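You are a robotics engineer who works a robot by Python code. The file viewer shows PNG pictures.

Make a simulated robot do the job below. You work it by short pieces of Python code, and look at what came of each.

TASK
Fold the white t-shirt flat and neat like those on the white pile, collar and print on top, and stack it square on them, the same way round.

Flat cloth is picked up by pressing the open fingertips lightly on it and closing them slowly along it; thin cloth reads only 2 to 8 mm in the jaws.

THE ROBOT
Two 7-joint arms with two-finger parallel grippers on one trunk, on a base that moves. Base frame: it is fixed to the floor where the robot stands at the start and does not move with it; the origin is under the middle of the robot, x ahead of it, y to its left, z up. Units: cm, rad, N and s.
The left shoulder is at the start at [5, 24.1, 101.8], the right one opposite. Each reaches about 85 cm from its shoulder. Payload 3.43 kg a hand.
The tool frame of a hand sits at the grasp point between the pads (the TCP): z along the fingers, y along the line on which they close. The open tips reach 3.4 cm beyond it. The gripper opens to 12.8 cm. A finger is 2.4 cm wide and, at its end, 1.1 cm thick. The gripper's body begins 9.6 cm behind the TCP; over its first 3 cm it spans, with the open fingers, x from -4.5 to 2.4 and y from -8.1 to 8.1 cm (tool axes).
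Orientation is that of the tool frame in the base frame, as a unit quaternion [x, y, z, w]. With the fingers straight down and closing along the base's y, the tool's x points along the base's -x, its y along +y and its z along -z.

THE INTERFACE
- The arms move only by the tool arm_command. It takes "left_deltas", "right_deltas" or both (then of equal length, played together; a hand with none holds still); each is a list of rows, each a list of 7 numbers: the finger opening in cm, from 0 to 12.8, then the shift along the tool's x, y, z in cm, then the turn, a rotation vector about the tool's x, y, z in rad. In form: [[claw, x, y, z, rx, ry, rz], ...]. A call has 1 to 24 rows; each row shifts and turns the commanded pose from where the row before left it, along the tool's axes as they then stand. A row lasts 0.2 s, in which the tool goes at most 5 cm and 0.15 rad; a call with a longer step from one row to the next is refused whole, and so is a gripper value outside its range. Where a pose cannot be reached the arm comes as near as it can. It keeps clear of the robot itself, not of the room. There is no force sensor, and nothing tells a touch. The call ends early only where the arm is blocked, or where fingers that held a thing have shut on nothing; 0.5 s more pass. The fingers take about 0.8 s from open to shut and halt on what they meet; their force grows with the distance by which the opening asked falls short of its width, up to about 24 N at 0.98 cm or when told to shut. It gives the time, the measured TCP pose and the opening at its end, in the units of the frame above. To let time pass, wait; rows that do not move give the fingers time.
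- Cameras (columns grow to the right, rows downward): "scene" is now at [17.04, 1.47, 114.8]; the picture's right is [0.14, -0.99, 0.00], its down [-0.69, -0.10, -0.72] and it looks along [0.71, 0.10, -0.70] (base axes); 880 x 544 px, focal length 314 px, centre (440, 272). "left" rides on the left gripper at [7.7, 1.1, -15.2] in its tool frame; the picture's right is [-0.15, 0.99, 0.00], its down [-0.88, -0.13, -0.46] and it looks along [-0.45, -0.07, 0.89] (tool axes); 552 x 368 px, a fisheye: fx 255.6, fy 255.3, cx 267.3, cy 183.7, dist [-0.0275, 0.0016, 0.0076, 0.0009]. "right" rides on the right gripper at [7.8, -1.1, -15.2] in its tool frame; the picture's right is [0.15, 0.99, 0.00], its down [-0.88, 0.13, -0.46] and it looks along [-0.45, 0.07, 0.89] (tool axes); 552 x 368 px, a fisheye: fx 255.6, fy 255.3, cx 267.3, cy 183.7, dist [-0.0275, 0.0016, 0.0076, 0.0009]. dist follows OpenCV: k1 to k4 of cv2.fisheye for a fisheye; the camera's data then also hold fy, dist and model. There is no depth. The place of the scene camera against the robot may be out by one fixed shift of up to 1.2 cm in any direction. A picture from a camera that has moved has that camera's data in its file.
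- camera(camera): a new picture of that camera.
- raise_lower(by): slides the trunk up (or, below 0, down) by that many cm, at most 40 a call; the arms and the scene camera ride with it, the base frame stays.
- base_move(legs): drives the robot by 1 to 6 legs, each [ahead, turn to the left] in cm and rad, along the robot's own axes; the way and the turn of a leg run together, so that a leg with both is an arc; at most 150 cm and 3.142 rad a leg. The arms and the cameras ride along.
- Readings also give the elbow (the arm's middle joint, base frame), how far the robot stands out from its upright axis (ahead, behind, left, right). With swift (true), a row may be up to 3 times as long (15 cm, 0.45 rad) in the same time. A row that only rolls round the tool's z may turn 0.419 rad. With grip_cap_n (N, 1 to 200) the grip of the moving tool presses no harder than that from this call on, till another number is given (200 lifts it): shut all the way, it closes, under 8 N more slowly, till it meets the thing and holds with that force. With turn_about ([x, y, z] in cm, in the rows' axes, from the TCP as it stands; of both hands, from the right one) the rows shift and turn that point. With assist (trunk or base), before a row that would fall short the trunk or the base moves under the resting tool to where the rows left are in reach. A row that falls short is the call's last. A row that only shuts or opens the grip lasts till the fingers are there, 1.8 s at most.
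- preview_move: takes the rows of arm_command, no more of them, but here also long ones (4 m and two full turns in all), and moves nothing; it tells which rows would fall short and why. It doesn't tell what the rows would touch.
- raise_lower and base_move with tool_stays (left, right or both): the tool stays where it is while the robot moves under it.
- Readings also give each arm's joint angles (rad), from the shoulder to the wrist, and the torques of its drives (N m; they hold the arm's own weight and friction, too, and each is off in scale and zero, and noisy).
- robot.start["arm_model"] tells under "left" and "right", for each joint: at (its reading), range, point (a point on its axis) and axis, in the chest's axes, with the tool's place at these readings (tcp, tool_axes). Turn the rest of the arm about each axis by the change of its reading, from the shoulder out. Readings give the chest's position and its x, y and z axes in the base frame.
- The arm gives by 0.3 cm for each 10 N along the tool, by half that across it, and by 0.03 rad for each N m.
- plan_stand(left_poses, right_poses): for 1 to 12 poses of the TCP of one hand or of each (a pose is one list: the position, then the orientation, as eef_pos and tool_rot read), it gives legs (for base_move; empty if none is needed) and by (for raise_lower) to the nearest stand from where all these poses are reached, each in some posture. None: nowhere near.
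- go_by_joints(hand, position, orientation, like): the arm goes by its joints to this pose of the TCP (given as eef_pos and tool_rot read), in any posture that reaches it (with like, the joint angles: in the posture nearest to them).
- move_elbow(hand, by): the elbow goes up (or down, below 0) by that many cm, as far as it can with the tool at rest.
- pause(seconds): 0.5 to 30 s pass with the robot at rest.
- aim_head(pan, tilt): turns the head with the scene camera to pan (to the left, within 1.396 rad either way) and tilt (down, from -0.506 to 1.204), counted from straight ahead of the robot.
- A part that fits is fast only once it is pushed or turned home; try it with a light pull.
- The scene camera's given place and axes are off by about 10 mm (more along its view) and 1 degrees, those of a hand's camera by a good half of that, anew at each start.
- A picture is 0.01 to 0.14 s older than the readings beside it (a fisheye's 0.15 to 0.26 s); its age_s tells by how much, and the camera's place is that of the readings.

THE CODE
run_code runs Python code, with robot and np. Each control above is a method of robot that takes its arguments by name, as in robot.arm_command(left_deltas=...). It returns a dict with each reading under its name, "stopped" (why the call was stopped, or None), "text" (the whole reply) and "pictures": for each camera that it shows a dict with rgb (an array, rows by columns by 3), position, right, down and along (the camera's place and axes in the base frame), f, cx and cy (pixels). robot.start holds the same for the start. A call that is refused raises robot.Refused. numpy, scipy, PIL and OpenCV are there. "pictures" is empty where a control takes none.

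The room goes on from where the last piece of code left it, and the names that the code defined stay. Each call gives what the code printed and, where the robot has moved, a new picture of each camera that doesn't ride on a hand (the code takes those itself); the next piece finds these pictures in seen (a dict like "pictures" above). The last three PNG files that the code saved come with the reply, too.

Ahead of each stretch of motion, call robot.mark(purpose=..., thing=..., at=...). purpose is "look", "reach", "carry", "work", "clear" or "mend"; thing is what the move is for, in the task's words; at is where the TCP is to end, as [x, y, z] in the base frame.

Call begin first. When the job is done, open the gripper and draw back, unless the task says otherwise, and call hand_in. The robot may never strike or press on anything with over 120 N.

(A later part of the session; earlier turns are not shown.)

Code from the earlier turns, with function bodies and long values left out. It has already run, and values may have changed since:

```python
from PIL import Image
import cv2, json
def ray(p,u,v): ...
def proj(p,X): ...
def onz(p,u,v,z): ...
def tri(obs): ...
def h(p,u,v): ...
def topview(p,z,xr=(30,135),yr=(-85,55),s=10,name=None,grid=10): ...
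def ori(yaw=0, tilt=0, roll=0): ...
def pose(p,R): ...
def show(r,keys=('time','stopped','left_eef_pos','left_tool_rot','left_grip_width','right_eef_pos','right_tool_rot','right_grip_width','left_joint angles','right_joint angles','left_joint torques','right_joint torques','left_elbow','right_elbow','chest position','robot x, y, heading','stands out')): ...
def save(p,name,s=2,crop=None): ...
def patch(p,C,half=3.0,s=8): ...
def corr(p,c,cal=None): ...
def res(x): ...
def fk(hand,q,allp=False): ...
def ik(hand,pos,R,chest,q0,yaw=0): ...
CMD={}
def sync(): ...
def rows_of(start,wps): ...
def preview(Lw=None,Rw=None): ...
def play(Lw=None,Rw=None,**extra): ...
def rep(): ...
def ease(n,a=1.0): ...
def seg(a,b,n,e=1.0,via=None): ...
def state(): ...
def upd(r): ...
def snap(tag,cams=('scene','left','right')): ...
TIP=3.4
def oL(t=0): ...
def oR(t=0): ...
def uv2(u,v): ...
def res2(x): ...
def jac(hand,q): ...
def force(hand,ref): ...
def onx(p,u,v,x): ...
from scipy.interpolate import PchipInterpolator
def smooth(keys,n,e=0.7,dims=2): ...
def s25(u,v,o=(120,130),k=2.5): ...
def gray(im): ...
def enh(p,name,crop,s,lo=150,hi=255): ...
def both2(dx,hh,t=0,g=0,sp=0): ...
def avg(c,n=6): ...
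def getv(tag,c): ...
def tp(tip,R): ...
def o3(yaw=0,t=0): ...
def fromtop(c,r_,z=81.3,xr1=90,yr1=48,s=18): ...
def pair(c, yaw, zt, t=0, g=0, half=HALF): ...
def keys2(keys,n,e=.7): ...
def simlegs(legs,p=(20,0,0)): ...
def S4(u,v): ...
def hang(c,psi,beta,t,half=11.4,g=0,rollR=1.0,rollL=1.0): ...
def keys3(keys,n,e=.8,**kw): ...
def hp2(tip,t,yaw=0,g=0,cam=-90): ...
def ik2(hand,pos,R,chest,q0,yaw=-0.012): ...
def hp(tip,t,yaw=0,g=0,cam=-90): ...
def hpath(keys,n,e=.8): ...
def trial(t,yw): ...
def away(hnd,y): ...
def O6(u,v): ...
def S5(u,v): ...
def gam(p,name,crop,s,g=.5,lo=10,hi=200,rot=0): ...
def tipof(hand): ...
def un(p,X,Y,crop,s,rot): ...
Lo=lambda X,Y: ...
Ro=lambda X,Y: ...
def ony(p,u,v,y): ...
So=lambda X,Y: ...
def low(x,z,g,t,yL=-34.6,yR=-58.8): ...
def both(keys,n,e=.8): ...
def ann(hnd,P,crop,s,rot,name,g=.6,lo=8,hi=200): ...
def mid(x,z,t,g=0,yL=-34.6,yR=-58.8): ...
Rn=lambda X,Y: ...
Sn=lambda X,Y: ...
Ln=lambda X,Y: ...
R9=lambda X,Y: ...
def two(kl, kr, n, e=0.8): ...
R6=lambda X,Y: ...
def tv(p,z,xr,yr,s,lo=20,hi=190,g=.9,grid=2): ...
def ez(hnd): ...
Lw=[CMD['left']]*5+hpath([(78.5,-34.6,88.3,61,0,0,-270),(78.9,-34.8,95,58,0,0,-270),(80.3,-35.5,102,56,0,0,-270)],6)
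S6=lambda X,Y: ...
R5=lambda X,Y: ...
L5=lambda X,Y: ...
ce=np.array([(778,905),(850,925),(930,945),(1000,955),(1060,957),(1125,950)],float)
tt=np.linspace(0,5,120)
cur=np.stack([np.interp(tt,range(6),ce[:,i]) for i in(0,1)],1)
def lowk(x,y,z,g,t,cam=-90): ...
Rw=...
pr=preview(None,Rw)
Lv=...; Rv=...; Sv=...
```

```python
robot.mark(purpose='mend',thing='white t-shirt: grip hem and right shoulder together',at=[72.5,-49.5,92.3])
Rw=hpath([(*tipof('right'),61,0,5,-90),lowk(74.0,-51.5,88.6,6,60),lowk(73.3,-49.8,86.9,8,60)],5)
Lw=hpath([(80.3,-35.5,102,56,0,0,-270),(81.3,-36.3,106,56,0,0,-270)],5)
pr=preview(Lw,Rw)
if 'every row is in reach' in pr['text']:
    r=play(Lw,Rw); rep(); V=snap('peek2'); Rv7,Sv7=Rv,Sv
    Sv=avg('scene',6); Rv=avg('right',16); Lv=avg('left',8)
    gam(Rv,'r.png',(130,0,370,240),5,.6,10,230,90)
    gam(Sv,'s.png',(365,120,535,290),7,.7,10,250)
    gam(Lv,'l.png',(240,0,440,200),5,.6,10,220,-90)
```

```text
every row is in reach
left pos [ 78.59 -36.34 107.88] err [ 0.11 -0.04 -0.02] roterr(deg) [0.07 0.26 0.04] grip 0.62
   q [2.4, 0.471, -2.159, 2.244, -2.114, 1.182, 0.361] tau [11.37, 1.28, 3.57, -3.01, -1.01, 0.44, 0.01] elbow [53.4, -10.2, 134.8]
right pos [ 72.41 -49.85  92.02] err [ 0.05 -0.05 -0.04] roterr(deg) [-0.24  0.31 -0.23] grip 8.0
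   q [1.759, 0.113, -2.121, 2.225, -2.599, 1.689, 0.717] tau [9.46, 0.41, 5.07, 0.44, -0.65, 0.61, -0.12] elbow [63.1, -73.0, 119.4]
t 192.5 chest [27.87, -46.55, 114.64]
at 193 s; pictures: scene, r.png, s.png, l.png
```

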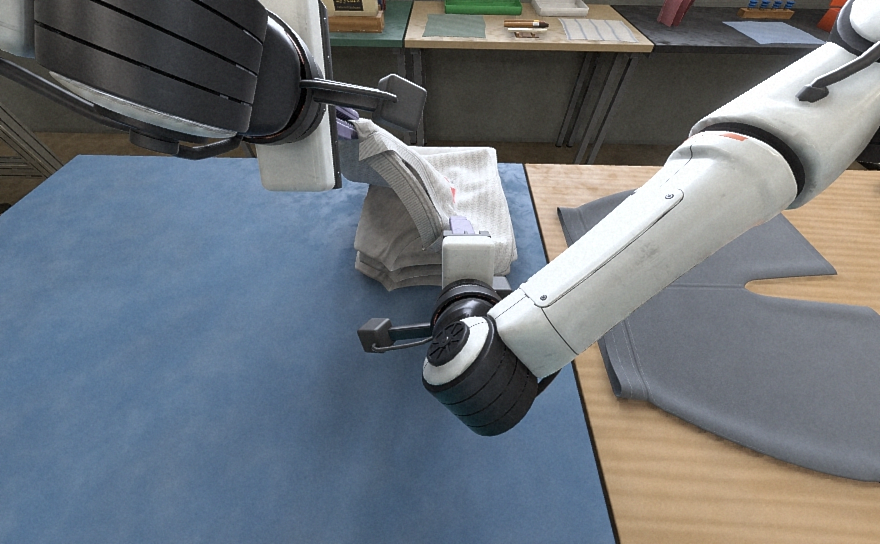

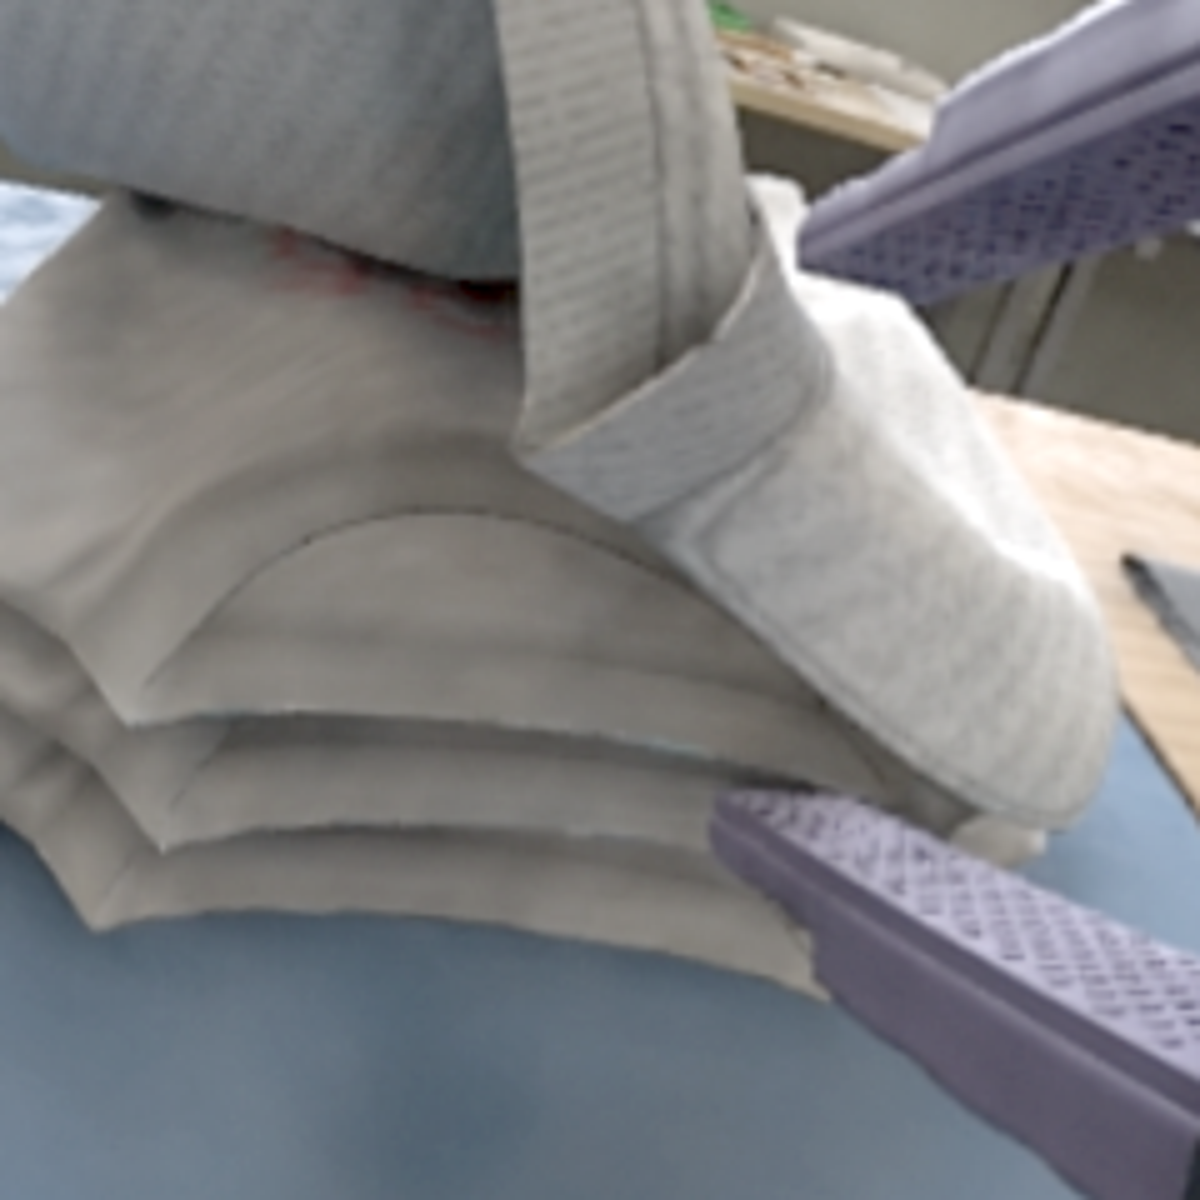

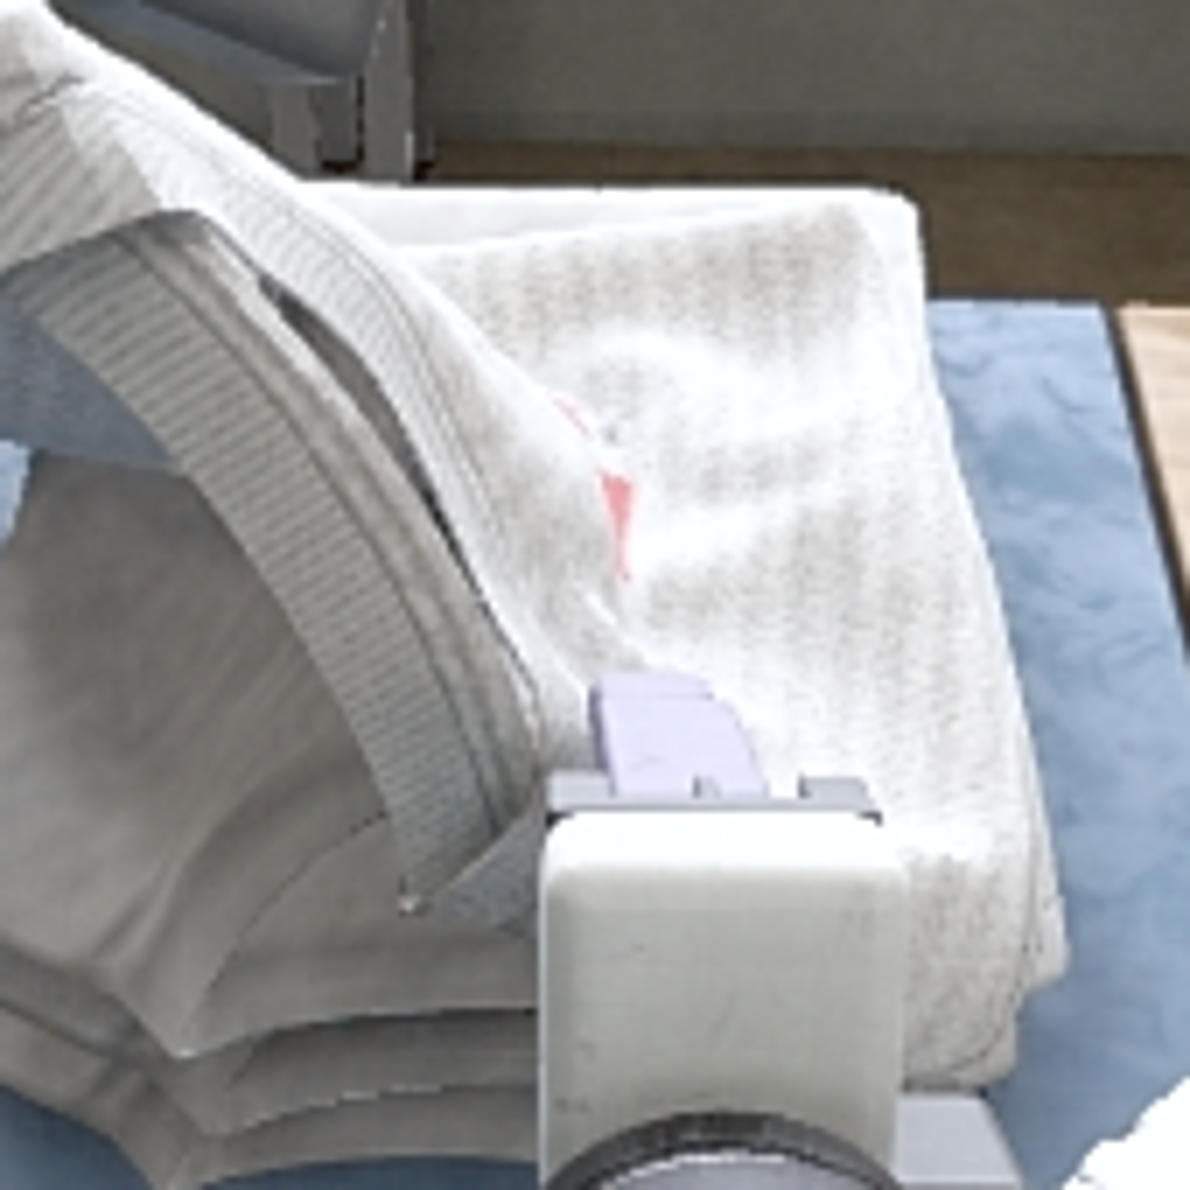

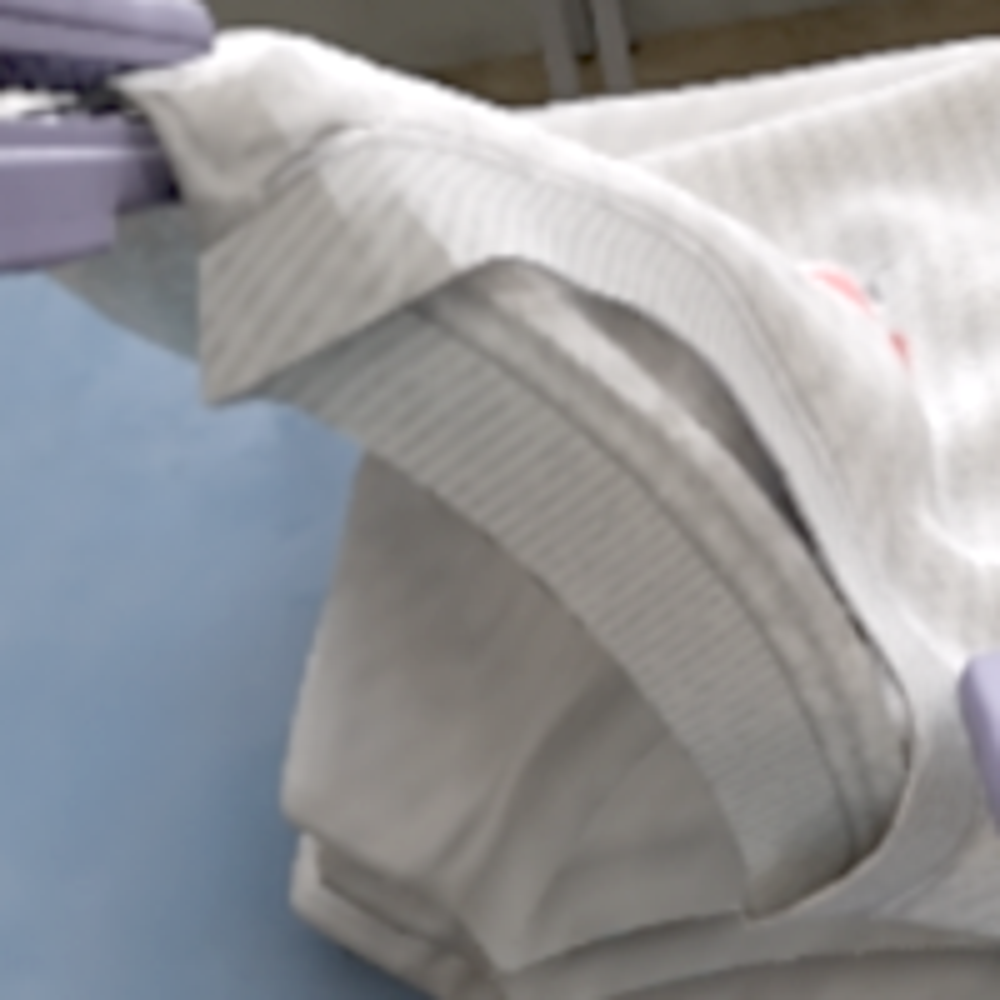

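```python
S7=lambda X,Y:un(Sv,X,Y,(365,120,535,290),7,0); R5=lambda X,Y:un(Rv,X,Y,(130,0,370,240),5,90); L5=lambda X,Y:un(Lv,X,Y,(240,0,440,200),5,-90)
for n,a in [('tip R',[S7(405,908),R5(520,458),L5(750,917)]),('base R',[R5(637,523),L5(880,922)]),('junction',[S7(495,835),R5(668,365),L5(858,858)]),('wing corner',[S7(985,1082),R5(1045,830)]),('tip L',[L5(212,402),(Sv,359.5,160)])]:
    X,e=tri(a); print(n,X.round(1),e)
def onx_(q,x): return onx(*R5(*q),x).round(1)
for q in[(700,585),(760,645),(850,725),(950,795)]: print(q,[onx_(q,x).tolist() for x in(75.5,76.5,77.5)])
save(Lv,'l.png',2); save(Rv,'r.png',2)
```

```text
tip R [ 74.7 -44.9  91.2] [0.05, 0.07, 0.1]
base R [ 74.7 -47.2  90.4] [0.43, 0.43]
junction [ 75.1 -46.7  92.9] [0.12, 0.14, 0.18]
wing corner [ 76.7 -58.5  83. ] [0.25, 0.25]
tip L [ 76.1 -38.2 104.8] [0.04, 0.04]
(700, 585) [[75.5, -48.3, 89.1], [76.5, -48.6, 88.5], [77.5, -49.0, 88.0]]
(760, 645) [[75.5, -49.6, 88.2], [76.5, -50.1, 87.5], [77.5, -50.5, 86.9]]
(850, 725) [[75.5, -51.8, 86.7], [76.5, -52.4, 86.0], [77.5, -53.0, 85.2]]
(950, 795) [[75.5, -54.5, 85.2], [76.5, -55.2, 84.4], [77.5, -56.0, 83.6]]
at 193 s; pictures: l.png, r.png
```

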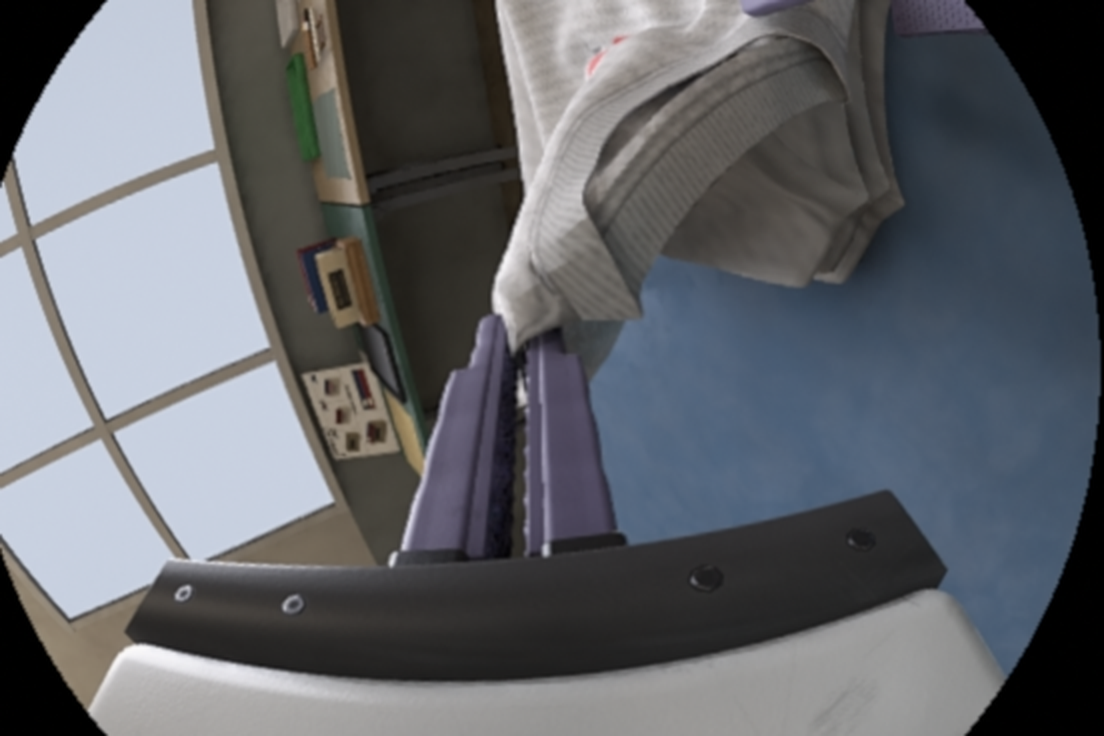

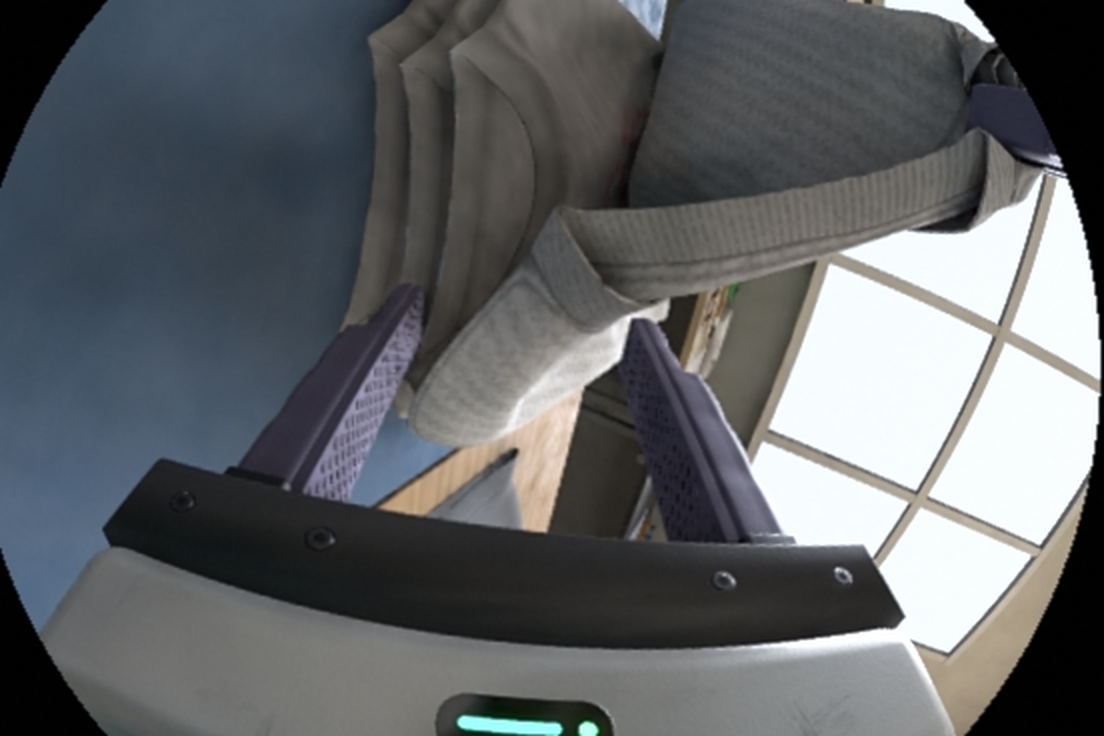

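```python
def axes(t,cam):
    R=hp((0,0,0),t,0,0,cam)[1]; u=R.apply([0,1,0]); u=u if u[2]>0 else -u
    return R.apply([0,0,1]),u
f_,u_=axes(60,-125); print(f_.round(2),u_.round(2))
def lowr(p,g,t,cam):
    f,u=axes(t,cam); c=np.array(p)+u*g/2; return (*c,t,0,g,cam)
keys=[(*tipof('right'),60,0,8,-90),lowr((73.6,-49.3,85.9),8,60,-112),lowr((75.0,-49.2,85.6),8,60,-125),lowr((76.8,-49.3,85.8),8,60,-125),lowr((77.1,-49.8,87.5),5.5,60,-125),lowr((77.5,-50.4,88.6),2.6,60,-125),lowr((77.7,-50.7,89.0),1.4,60,-125)]
Rw=hpath(keys,11)+[hp((77.9,-51.0,89.4),60,0,0,-125)]*2
pr=preview(None,Rw)
if 'every row is in reach' in pr['text']:
    robot.mark(purpose='mend',thing='white t-shirt: take the right shoulder edge',at=Rw[-1][0].round(1).tolist())
    r=play(None,Rw); rep(); V=snap('clampA')
    Sv=avg('scene',6); Rv=avg('right',12); Lv=avg('left',8)
    gam(Rv,'r.png',(130,0,370,240),5,.6,10,230,90)
    gam(Lv,'l.png',(240,0,440,200),5,.6,10,220,-90)
```

```text
[ 0.87  0.   -0.5 ] [ 0.41 -0.57  0.71]
every row is in reach
left pos [ 78.58 -36.33 107.84] err [ 0.1  -0.03 -0.06] roterr(deg) [ 0.11  0.08 -0.03] grip 0.62
   q [2.398, 0.471, -2.159, 2.246, -2.115, 1.182, 0.363] tau [11.59, 0.43, 3.77, -3.35, -0.86, 0.35, -0.03] elbow [53.4, -10.2, 134.8]
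right pos [ 75.02 -51.05  91.05] err [ 0.06 -0.05 -0.05] roterr(deg) [-0.16  0.29 -0.01] grip 0.64
   q [1.655, 0.236, -2.077, 2.178, -2.723, 1.649, 1.183] tau [10.24, 0.18, 5.61, 0.42, -0.7, 0.55, -0.13] elbow [63.0, -76.7, 116.2]
t 195.8 chest [27.87, -46.55, 114.64]
at 196 s; pictures: scene, r.png, l.png
```

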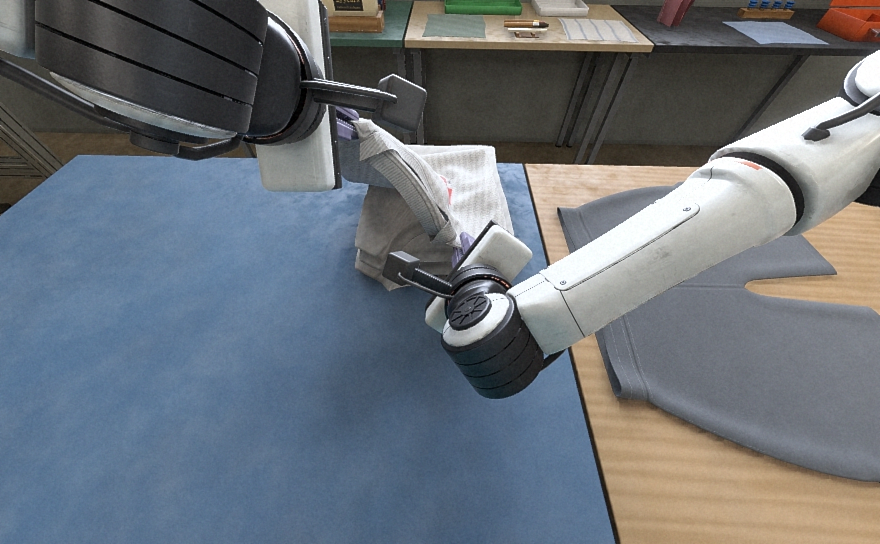

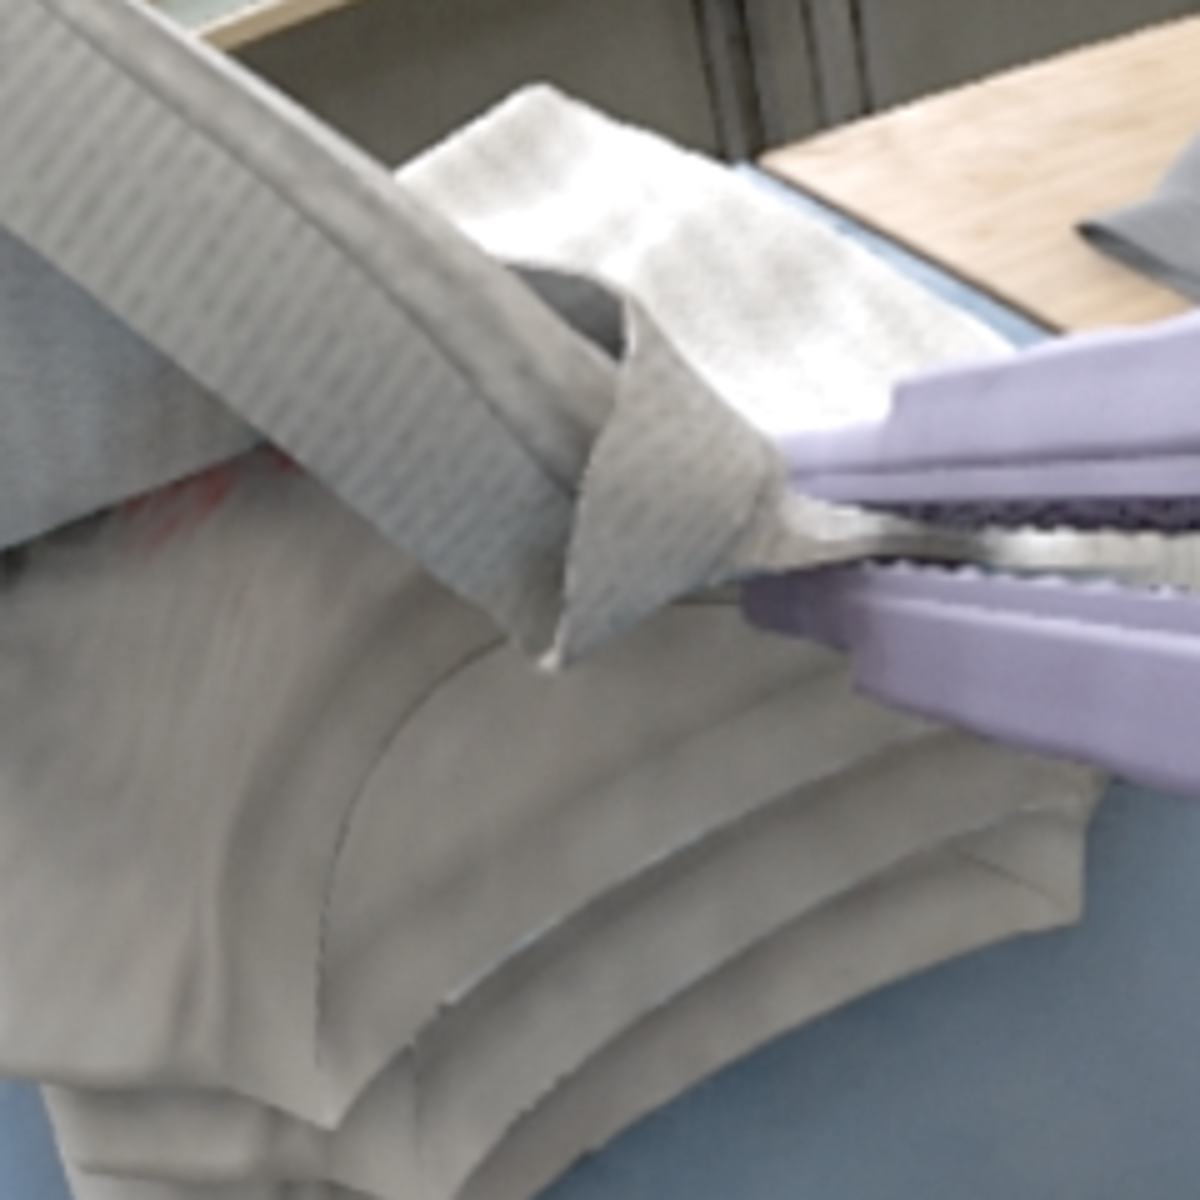

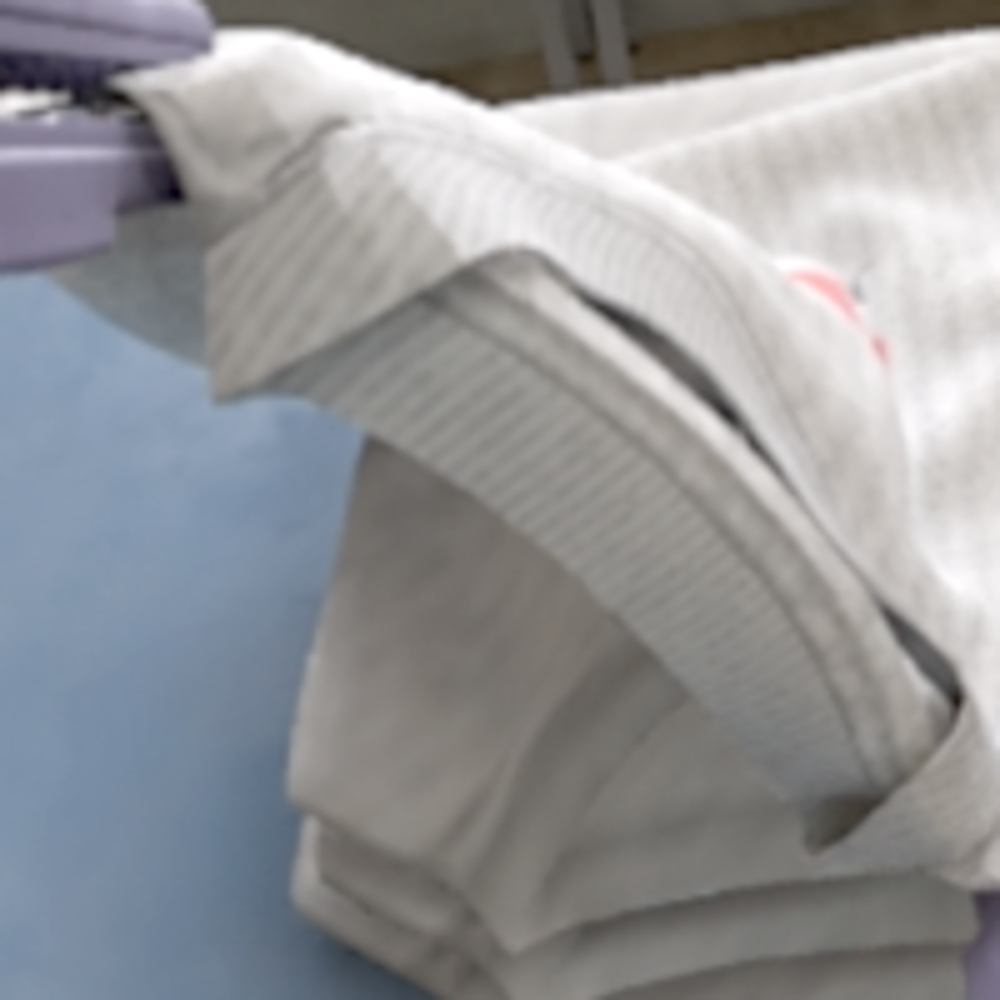

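```python
Rw=hpath([(77.9,-51,89.4,60,0,0,-125),(79.3,-54,92.6,60,0,0,-115),(81,-56.4,96.2,60,0,0,-105)],5)
pr=preview(None,Rw)
if 'every row is in reach' in pr['text']:
    robot.mark(purpose='mend',thing='white t-shirt: lift its collar end',at=Rw[-1][0].round(1).tolist())
    r=play(None,Rw); rep(); V=snap('liftA')
    Sv=avg('scene',6); Rv=avg('right',12); Lv=avg('left',8)
    gam(Rv,'r.png',(130,0,370,240),5,.6,10,230,90)
    gam(Sv,'s.png',(335,100,555,290),6,.7,10,250)
    save(Lv,'l.png',2)
```

```text
every row is in reach
left pos [ 78.57 -36.34 107.84] err [ 0.09 -0.04 -0.06] roterr(deg) [ 0.11  0.08 -0.03] grip 0.62
   q [2.396, 0.471, -2.161, 2.248, -2.119, 1.182, 0.365] tau [12.0, 0.3, 3.95, -3.56, -0.74, 0.36, -0.02] elbow [53.4, -10.2, 134.8]
right pos [ 78.12 -56.45  97.87] err [ 0.06 -0.05 -0.03] roterr(deg) [-0.35  0.05  0.07] grip 0.64
   q [1.95, 0.431, -2.129, 2.269, -2.585, 1.436, 0.775] tau [10.09, -0.7, 5.39, -0.88, -0.82, 0.66, -0.11] elbow [59.6, -82.5, 124.4]
t 197.3 chest [27.86, -46.56, 114.73]
at 198 s; pictures: scene, r.png, s.png, l.png
```

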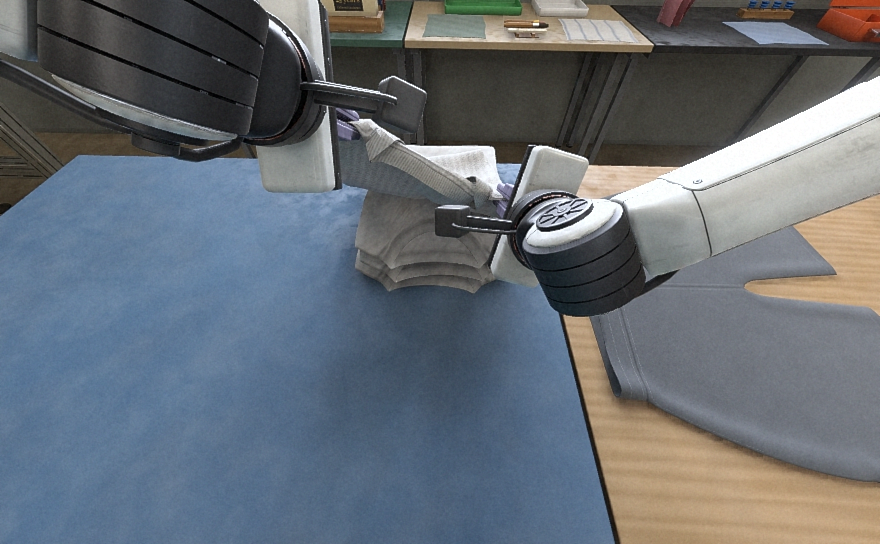

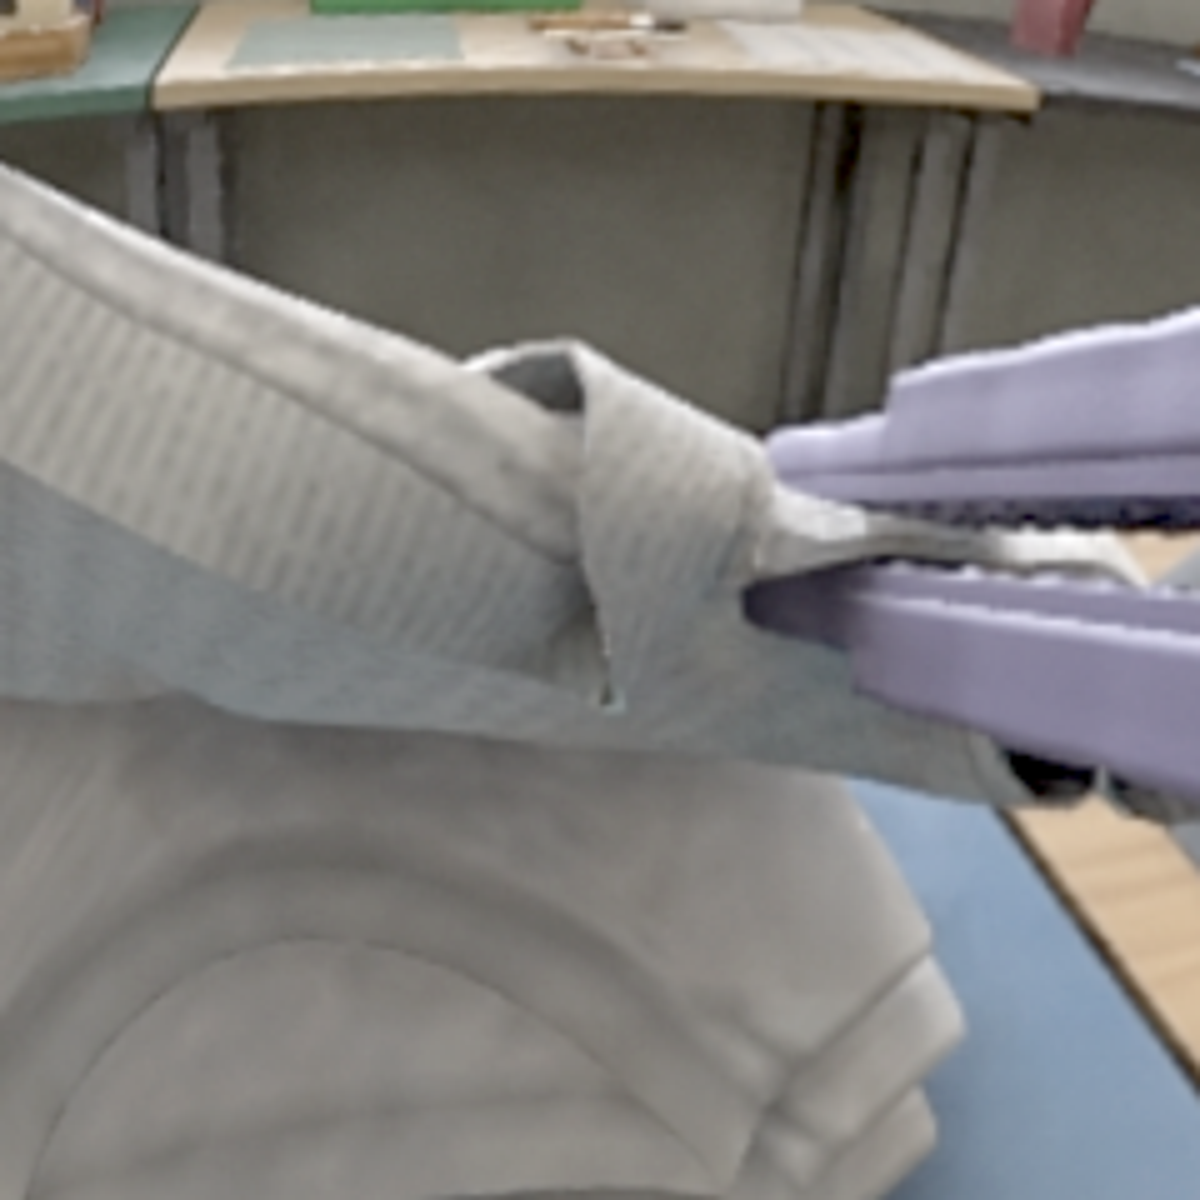

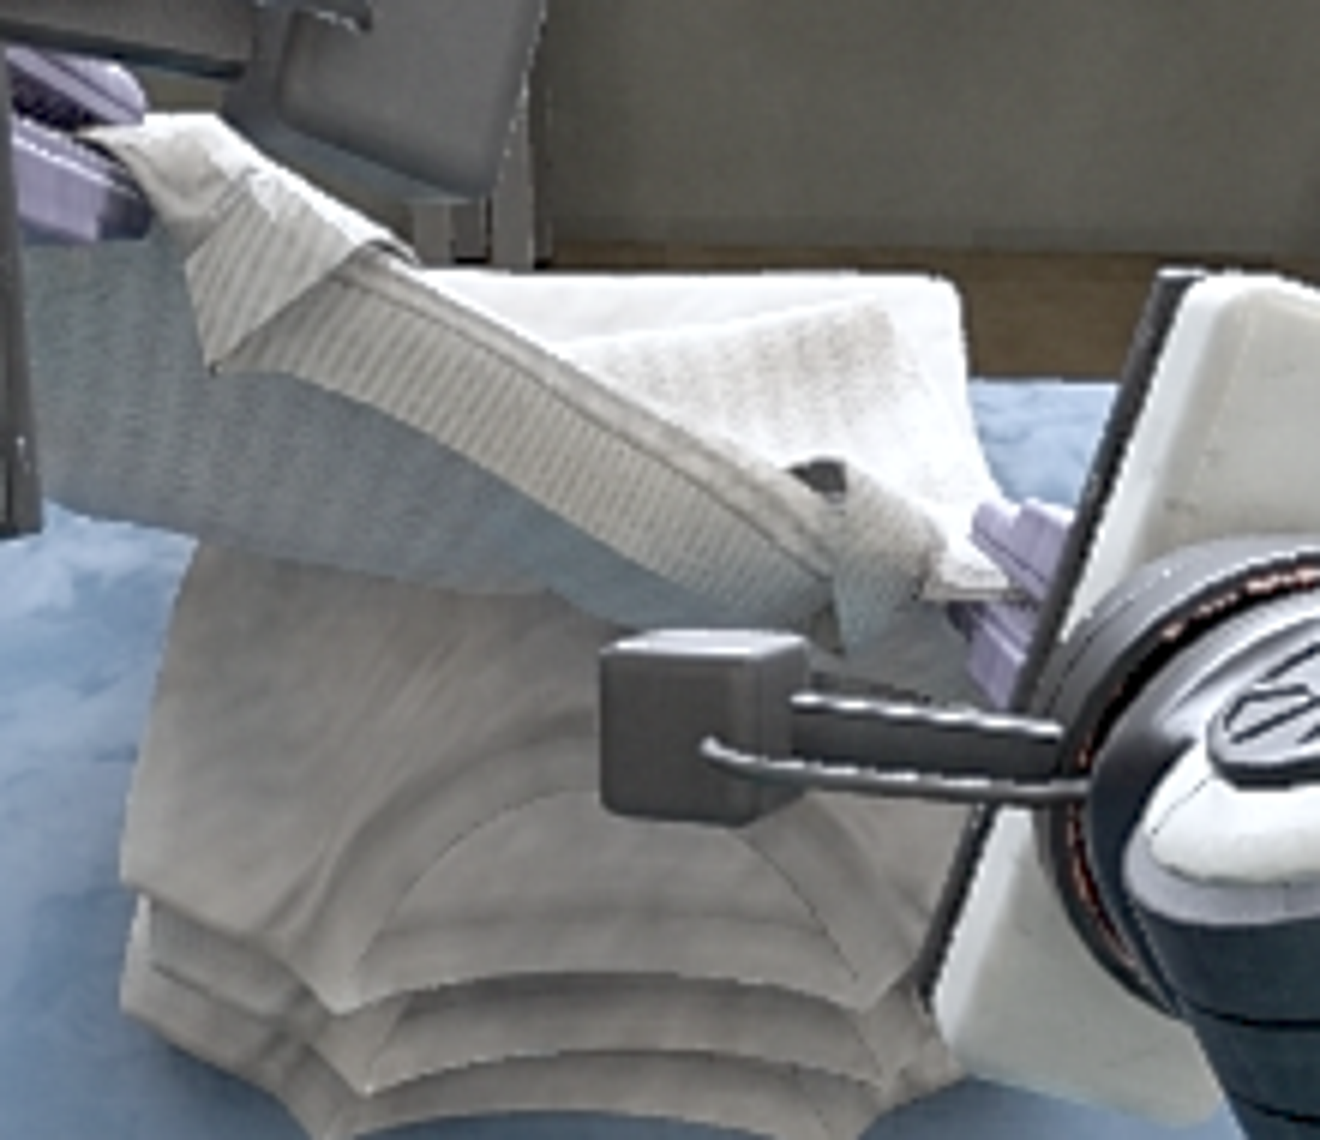

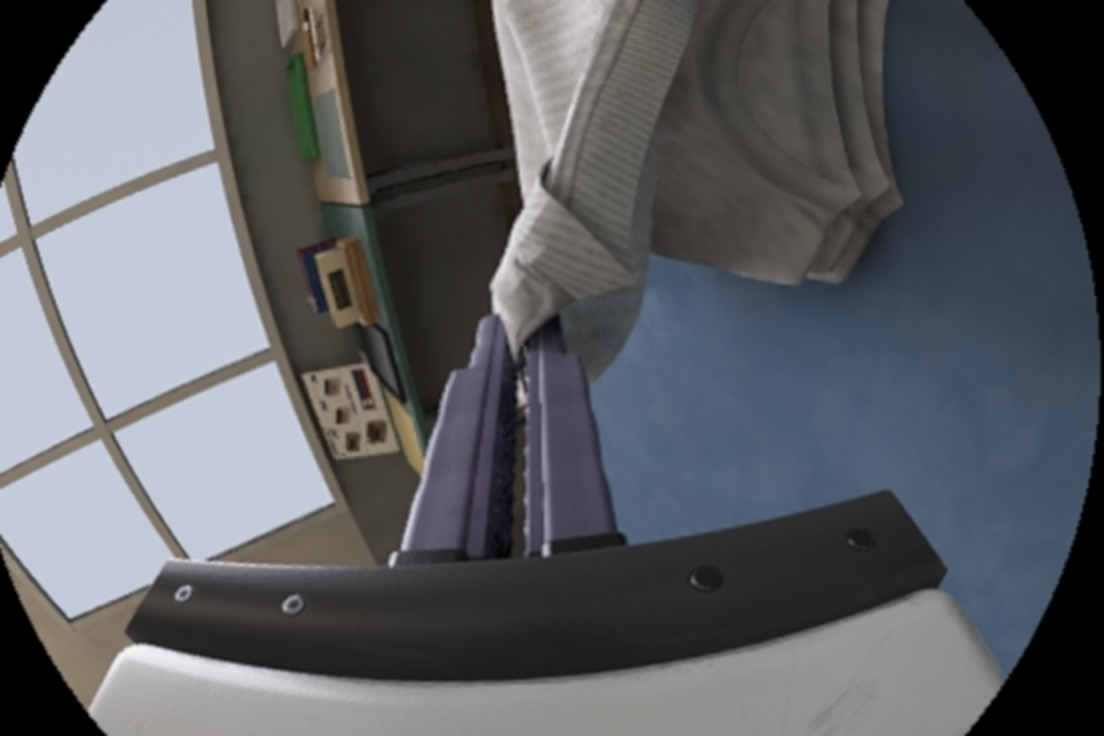

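```python
def two2(kl,kr,n,e=.8):
    # keys (x,y,z,t,g,cam)
    kl=np.array(kl,float);kr=np.array(kr,float); K=np.hstack([kl,kr]); w=np.array([.7,.7,.7,.2,.4,.1]*2)
    d=np.r_[0,np.cumsum(np.linalg.norm(np.diff(K*w,axis=0),axis=1))]
    P_=PchipInterpolator(d/d[-1],K)(np.minimum(ease(n,e),1))
    return [hp(k[0:3],k[3],0,k[4],k[5]) for k in P_],[hp(k[6:9],k[9],0,k[10],k[11]) for k in P_]
Lw,Rw=two2([(81.3,-36.3,106,56,0,-270),(88,-36,113,57,0,-270),(99,-36,119.5,58,0,-270)],[(81,-56.4,96.2,60,0,-105),(88,-58,110,58,0,-92),(99,-58,121,58,0,-88)],11)
print([round(float(np.linalg.norm(a[0]+a[1].apply([0,0,TIP])-b[0]-b[1].apply([0,0,TIP]))),1) for a,b in zip(Lw,Rw)])
pr=preview(Lw,Rw)
if 'every row is in reach' in pr['text']:
    robot.mark(purpose='mend',thing='white t-shirt: let it hang from the collar end',at=Rw[-1][0].round(1).tolist())
    r=play(Lw,Rw); rep(); V=snap('G1')
    Sv=avg('scene',8); Rv=avg('right',8); Lv=avg('left',8)
    gam(Sv,'s.png',(300,0,580,200),5,.7,10,230)
    Image.fromarray(np.hstack([np.rot90(Lv['rgb'],-1),np.rot90(Rv['rgb'],1)])).resize((1472,1104),Image.LANCZOS).save('l.png')
```

```text
[22.3, 22.2, 22.2, 22.3, 22.3, 22.1, 22.0, 22.0, 22.0, 22.0, 22.1]
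every row is in reach
left pos [ 96.26 -36.19 121.16] err [ 0.14 -0.19 -0.14] roterr(deg) [0.06 0.16 0.22] grip 0.62
   q [2.314, 0.339, -2.079, 1.407, -1.77, 0.969, -0.365] tau [16.18, 1.8, 3.84, -4.12, -0.87, -0.38, -0.02] elbow [55.9, -14.2, 134.1]
right pos [ 96.25 -57.97 122.68] err [ 0.13  0.03 -0.12] roterr(deg) [0.01 0.27 0.13] grip 0.64
   q [2.251, 0.353, -1.946, 1.354, -1.794, 1.03, -0.494] tau [13.62, 0.72, 5.72, -3.78, -0.8, -0.46, -0.1] elbow [56.0, -80.0, 132.7]
t 200.5 chest [27.87, -46.55, 114.61]
at 202 s; pictures: scene, s.png, l.png
```

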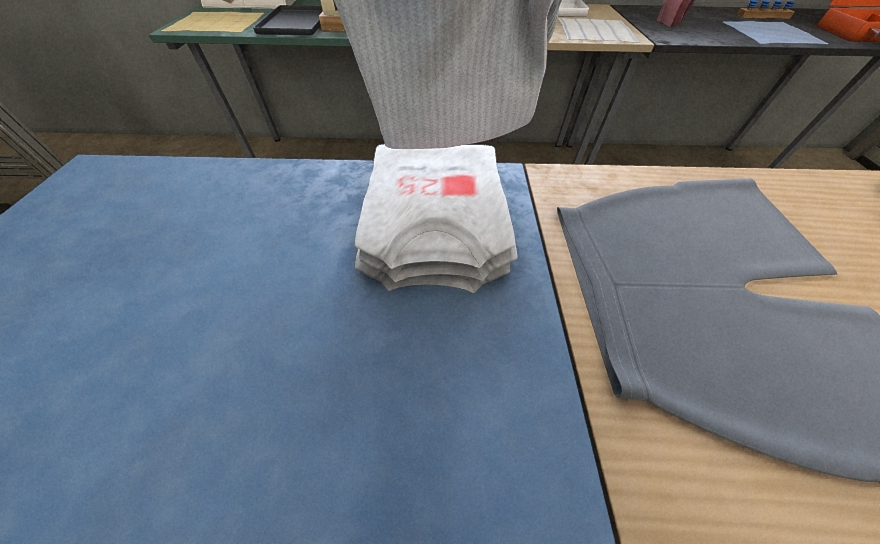

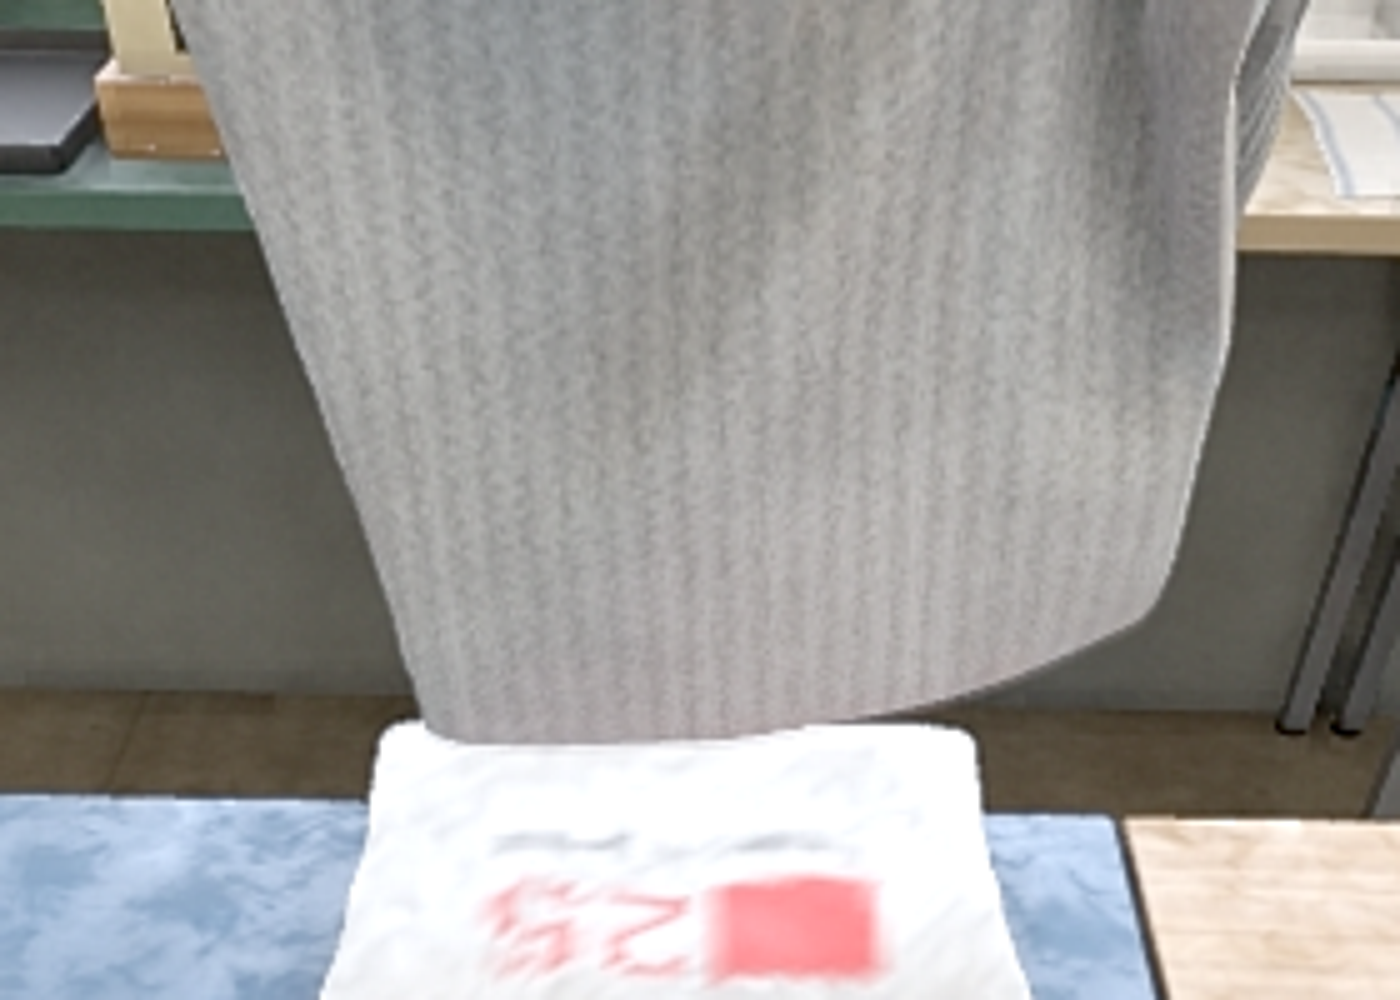

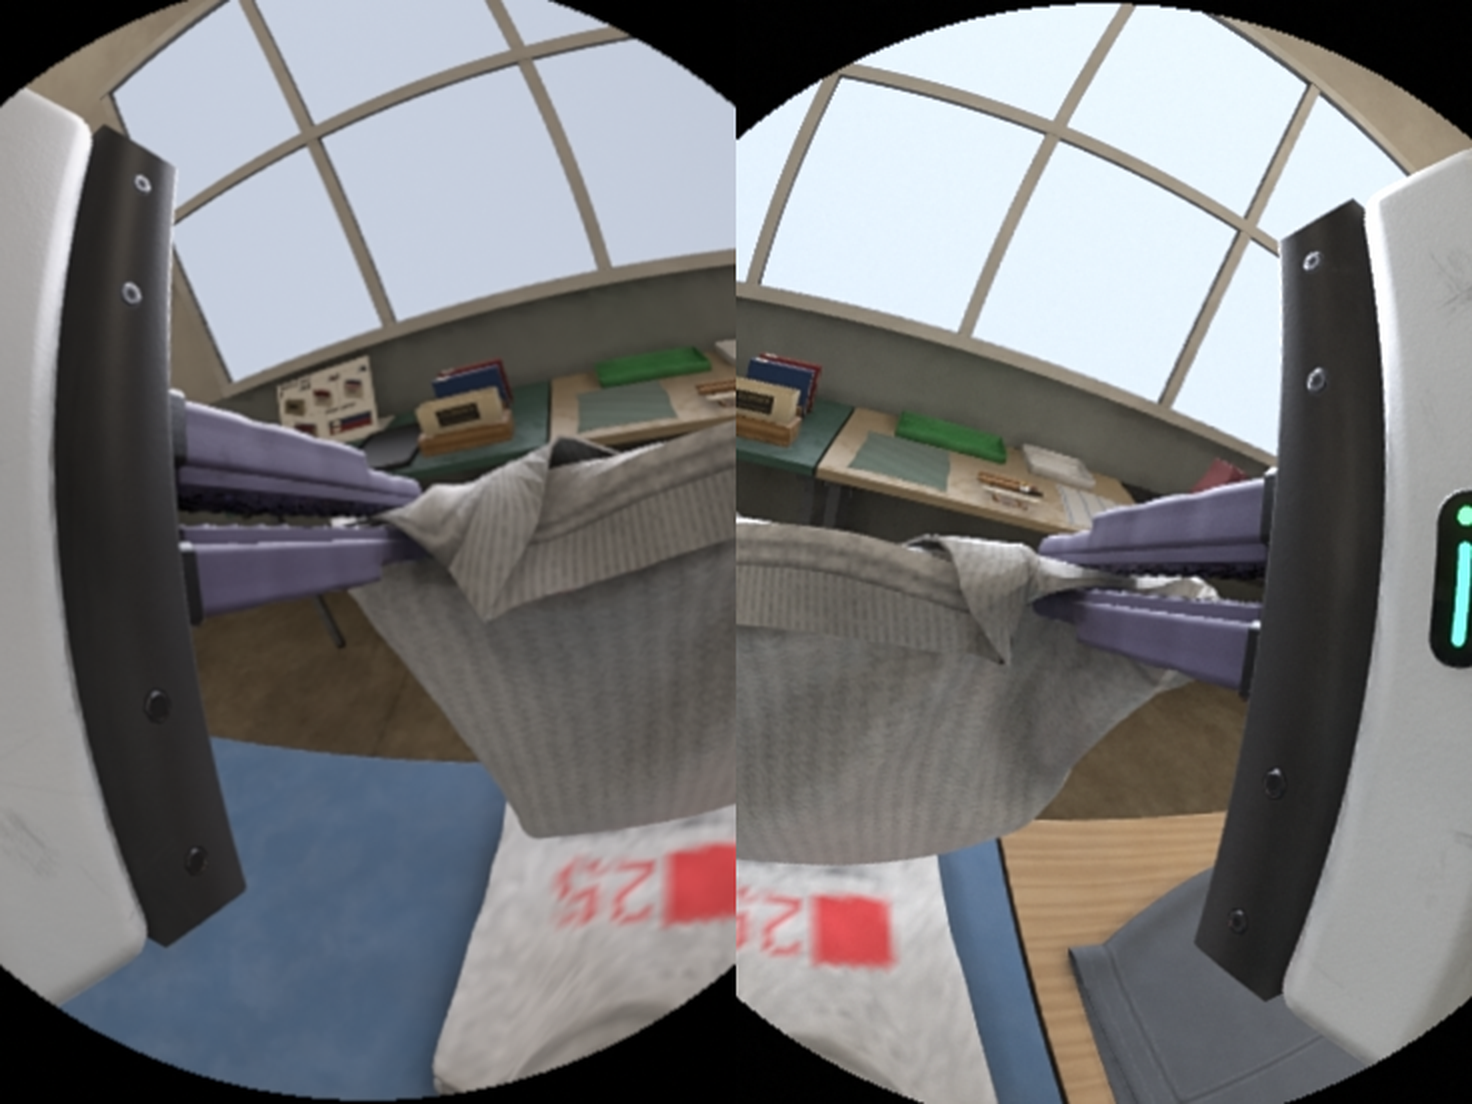

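```python
robot.mark(purpose='look',thing='white t-shirt: its hanging outline',at=CMD['right'][0].round(1).tolist())
r=robot.aim_head(pan=0,tilt=0.55); upd(r)
Sv=avg('scene',10)
def frontview(p,x,yr,zr,s,grid=5,lo=10,hi=220,g=.8):
    zs=np.arange(zr[1],zr[0],-1/s); ys=np.arange(yr[1],yr[0],-1/s)
    Z,Y=np.meshgrid(zs,ys,indexing='ij')
    uv=proj(p,np.stack([np.full_like(Z,x),Y,Z],-1)).astype(np.float32)
    rgb=(np.clip((p['rgb'].astype(np.float32)-lo)/(hi-lo),0,1)**g*255).astype(np.uint8)
    im=np.ascontiguousarray(cv2.remap(rgb,uv[...,0],uv[...,1],cv2.INTER_CUBIC)); ov=im.copy()
    for z in range(int(np.ceil(zr[0]/grid))*grid,int(zr[1])+1,grid):
        r_=int((zr[1]-z)*s); cv2.line(ov,(0,r_),(im.shape[1],r_),(255,255,0),1)
        for q in(im,ov): cv2.putText(q,str(z),(2,r_-2),0,.5,(255,0,0),1)
    for y in range(int(np.ceil(yr[0]/grid))*grid,int(yr[1])+1,grid):
        c=int((yr[1]-y)*s); cv2.line(ov,(c,0),(c,im.shape[0]),(255,255,0),1)
        for q in(im,ov): cv2.putText(q,str(y),(c+2,12),0,.5,(255,0,0),1)
    return cv2.addWeighted(im,.65,ov,.35,0)
Image.fromarray(frontview(Sv,100,(-72,-24),(84,128),24)).save('s.png')
Rv=avg('right',12); gam(Rv,'r.png',(180,80,300,280),7,.8,10,220,90)
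```

```text
at 203 s; pictures: scene, s.png, r.png
```

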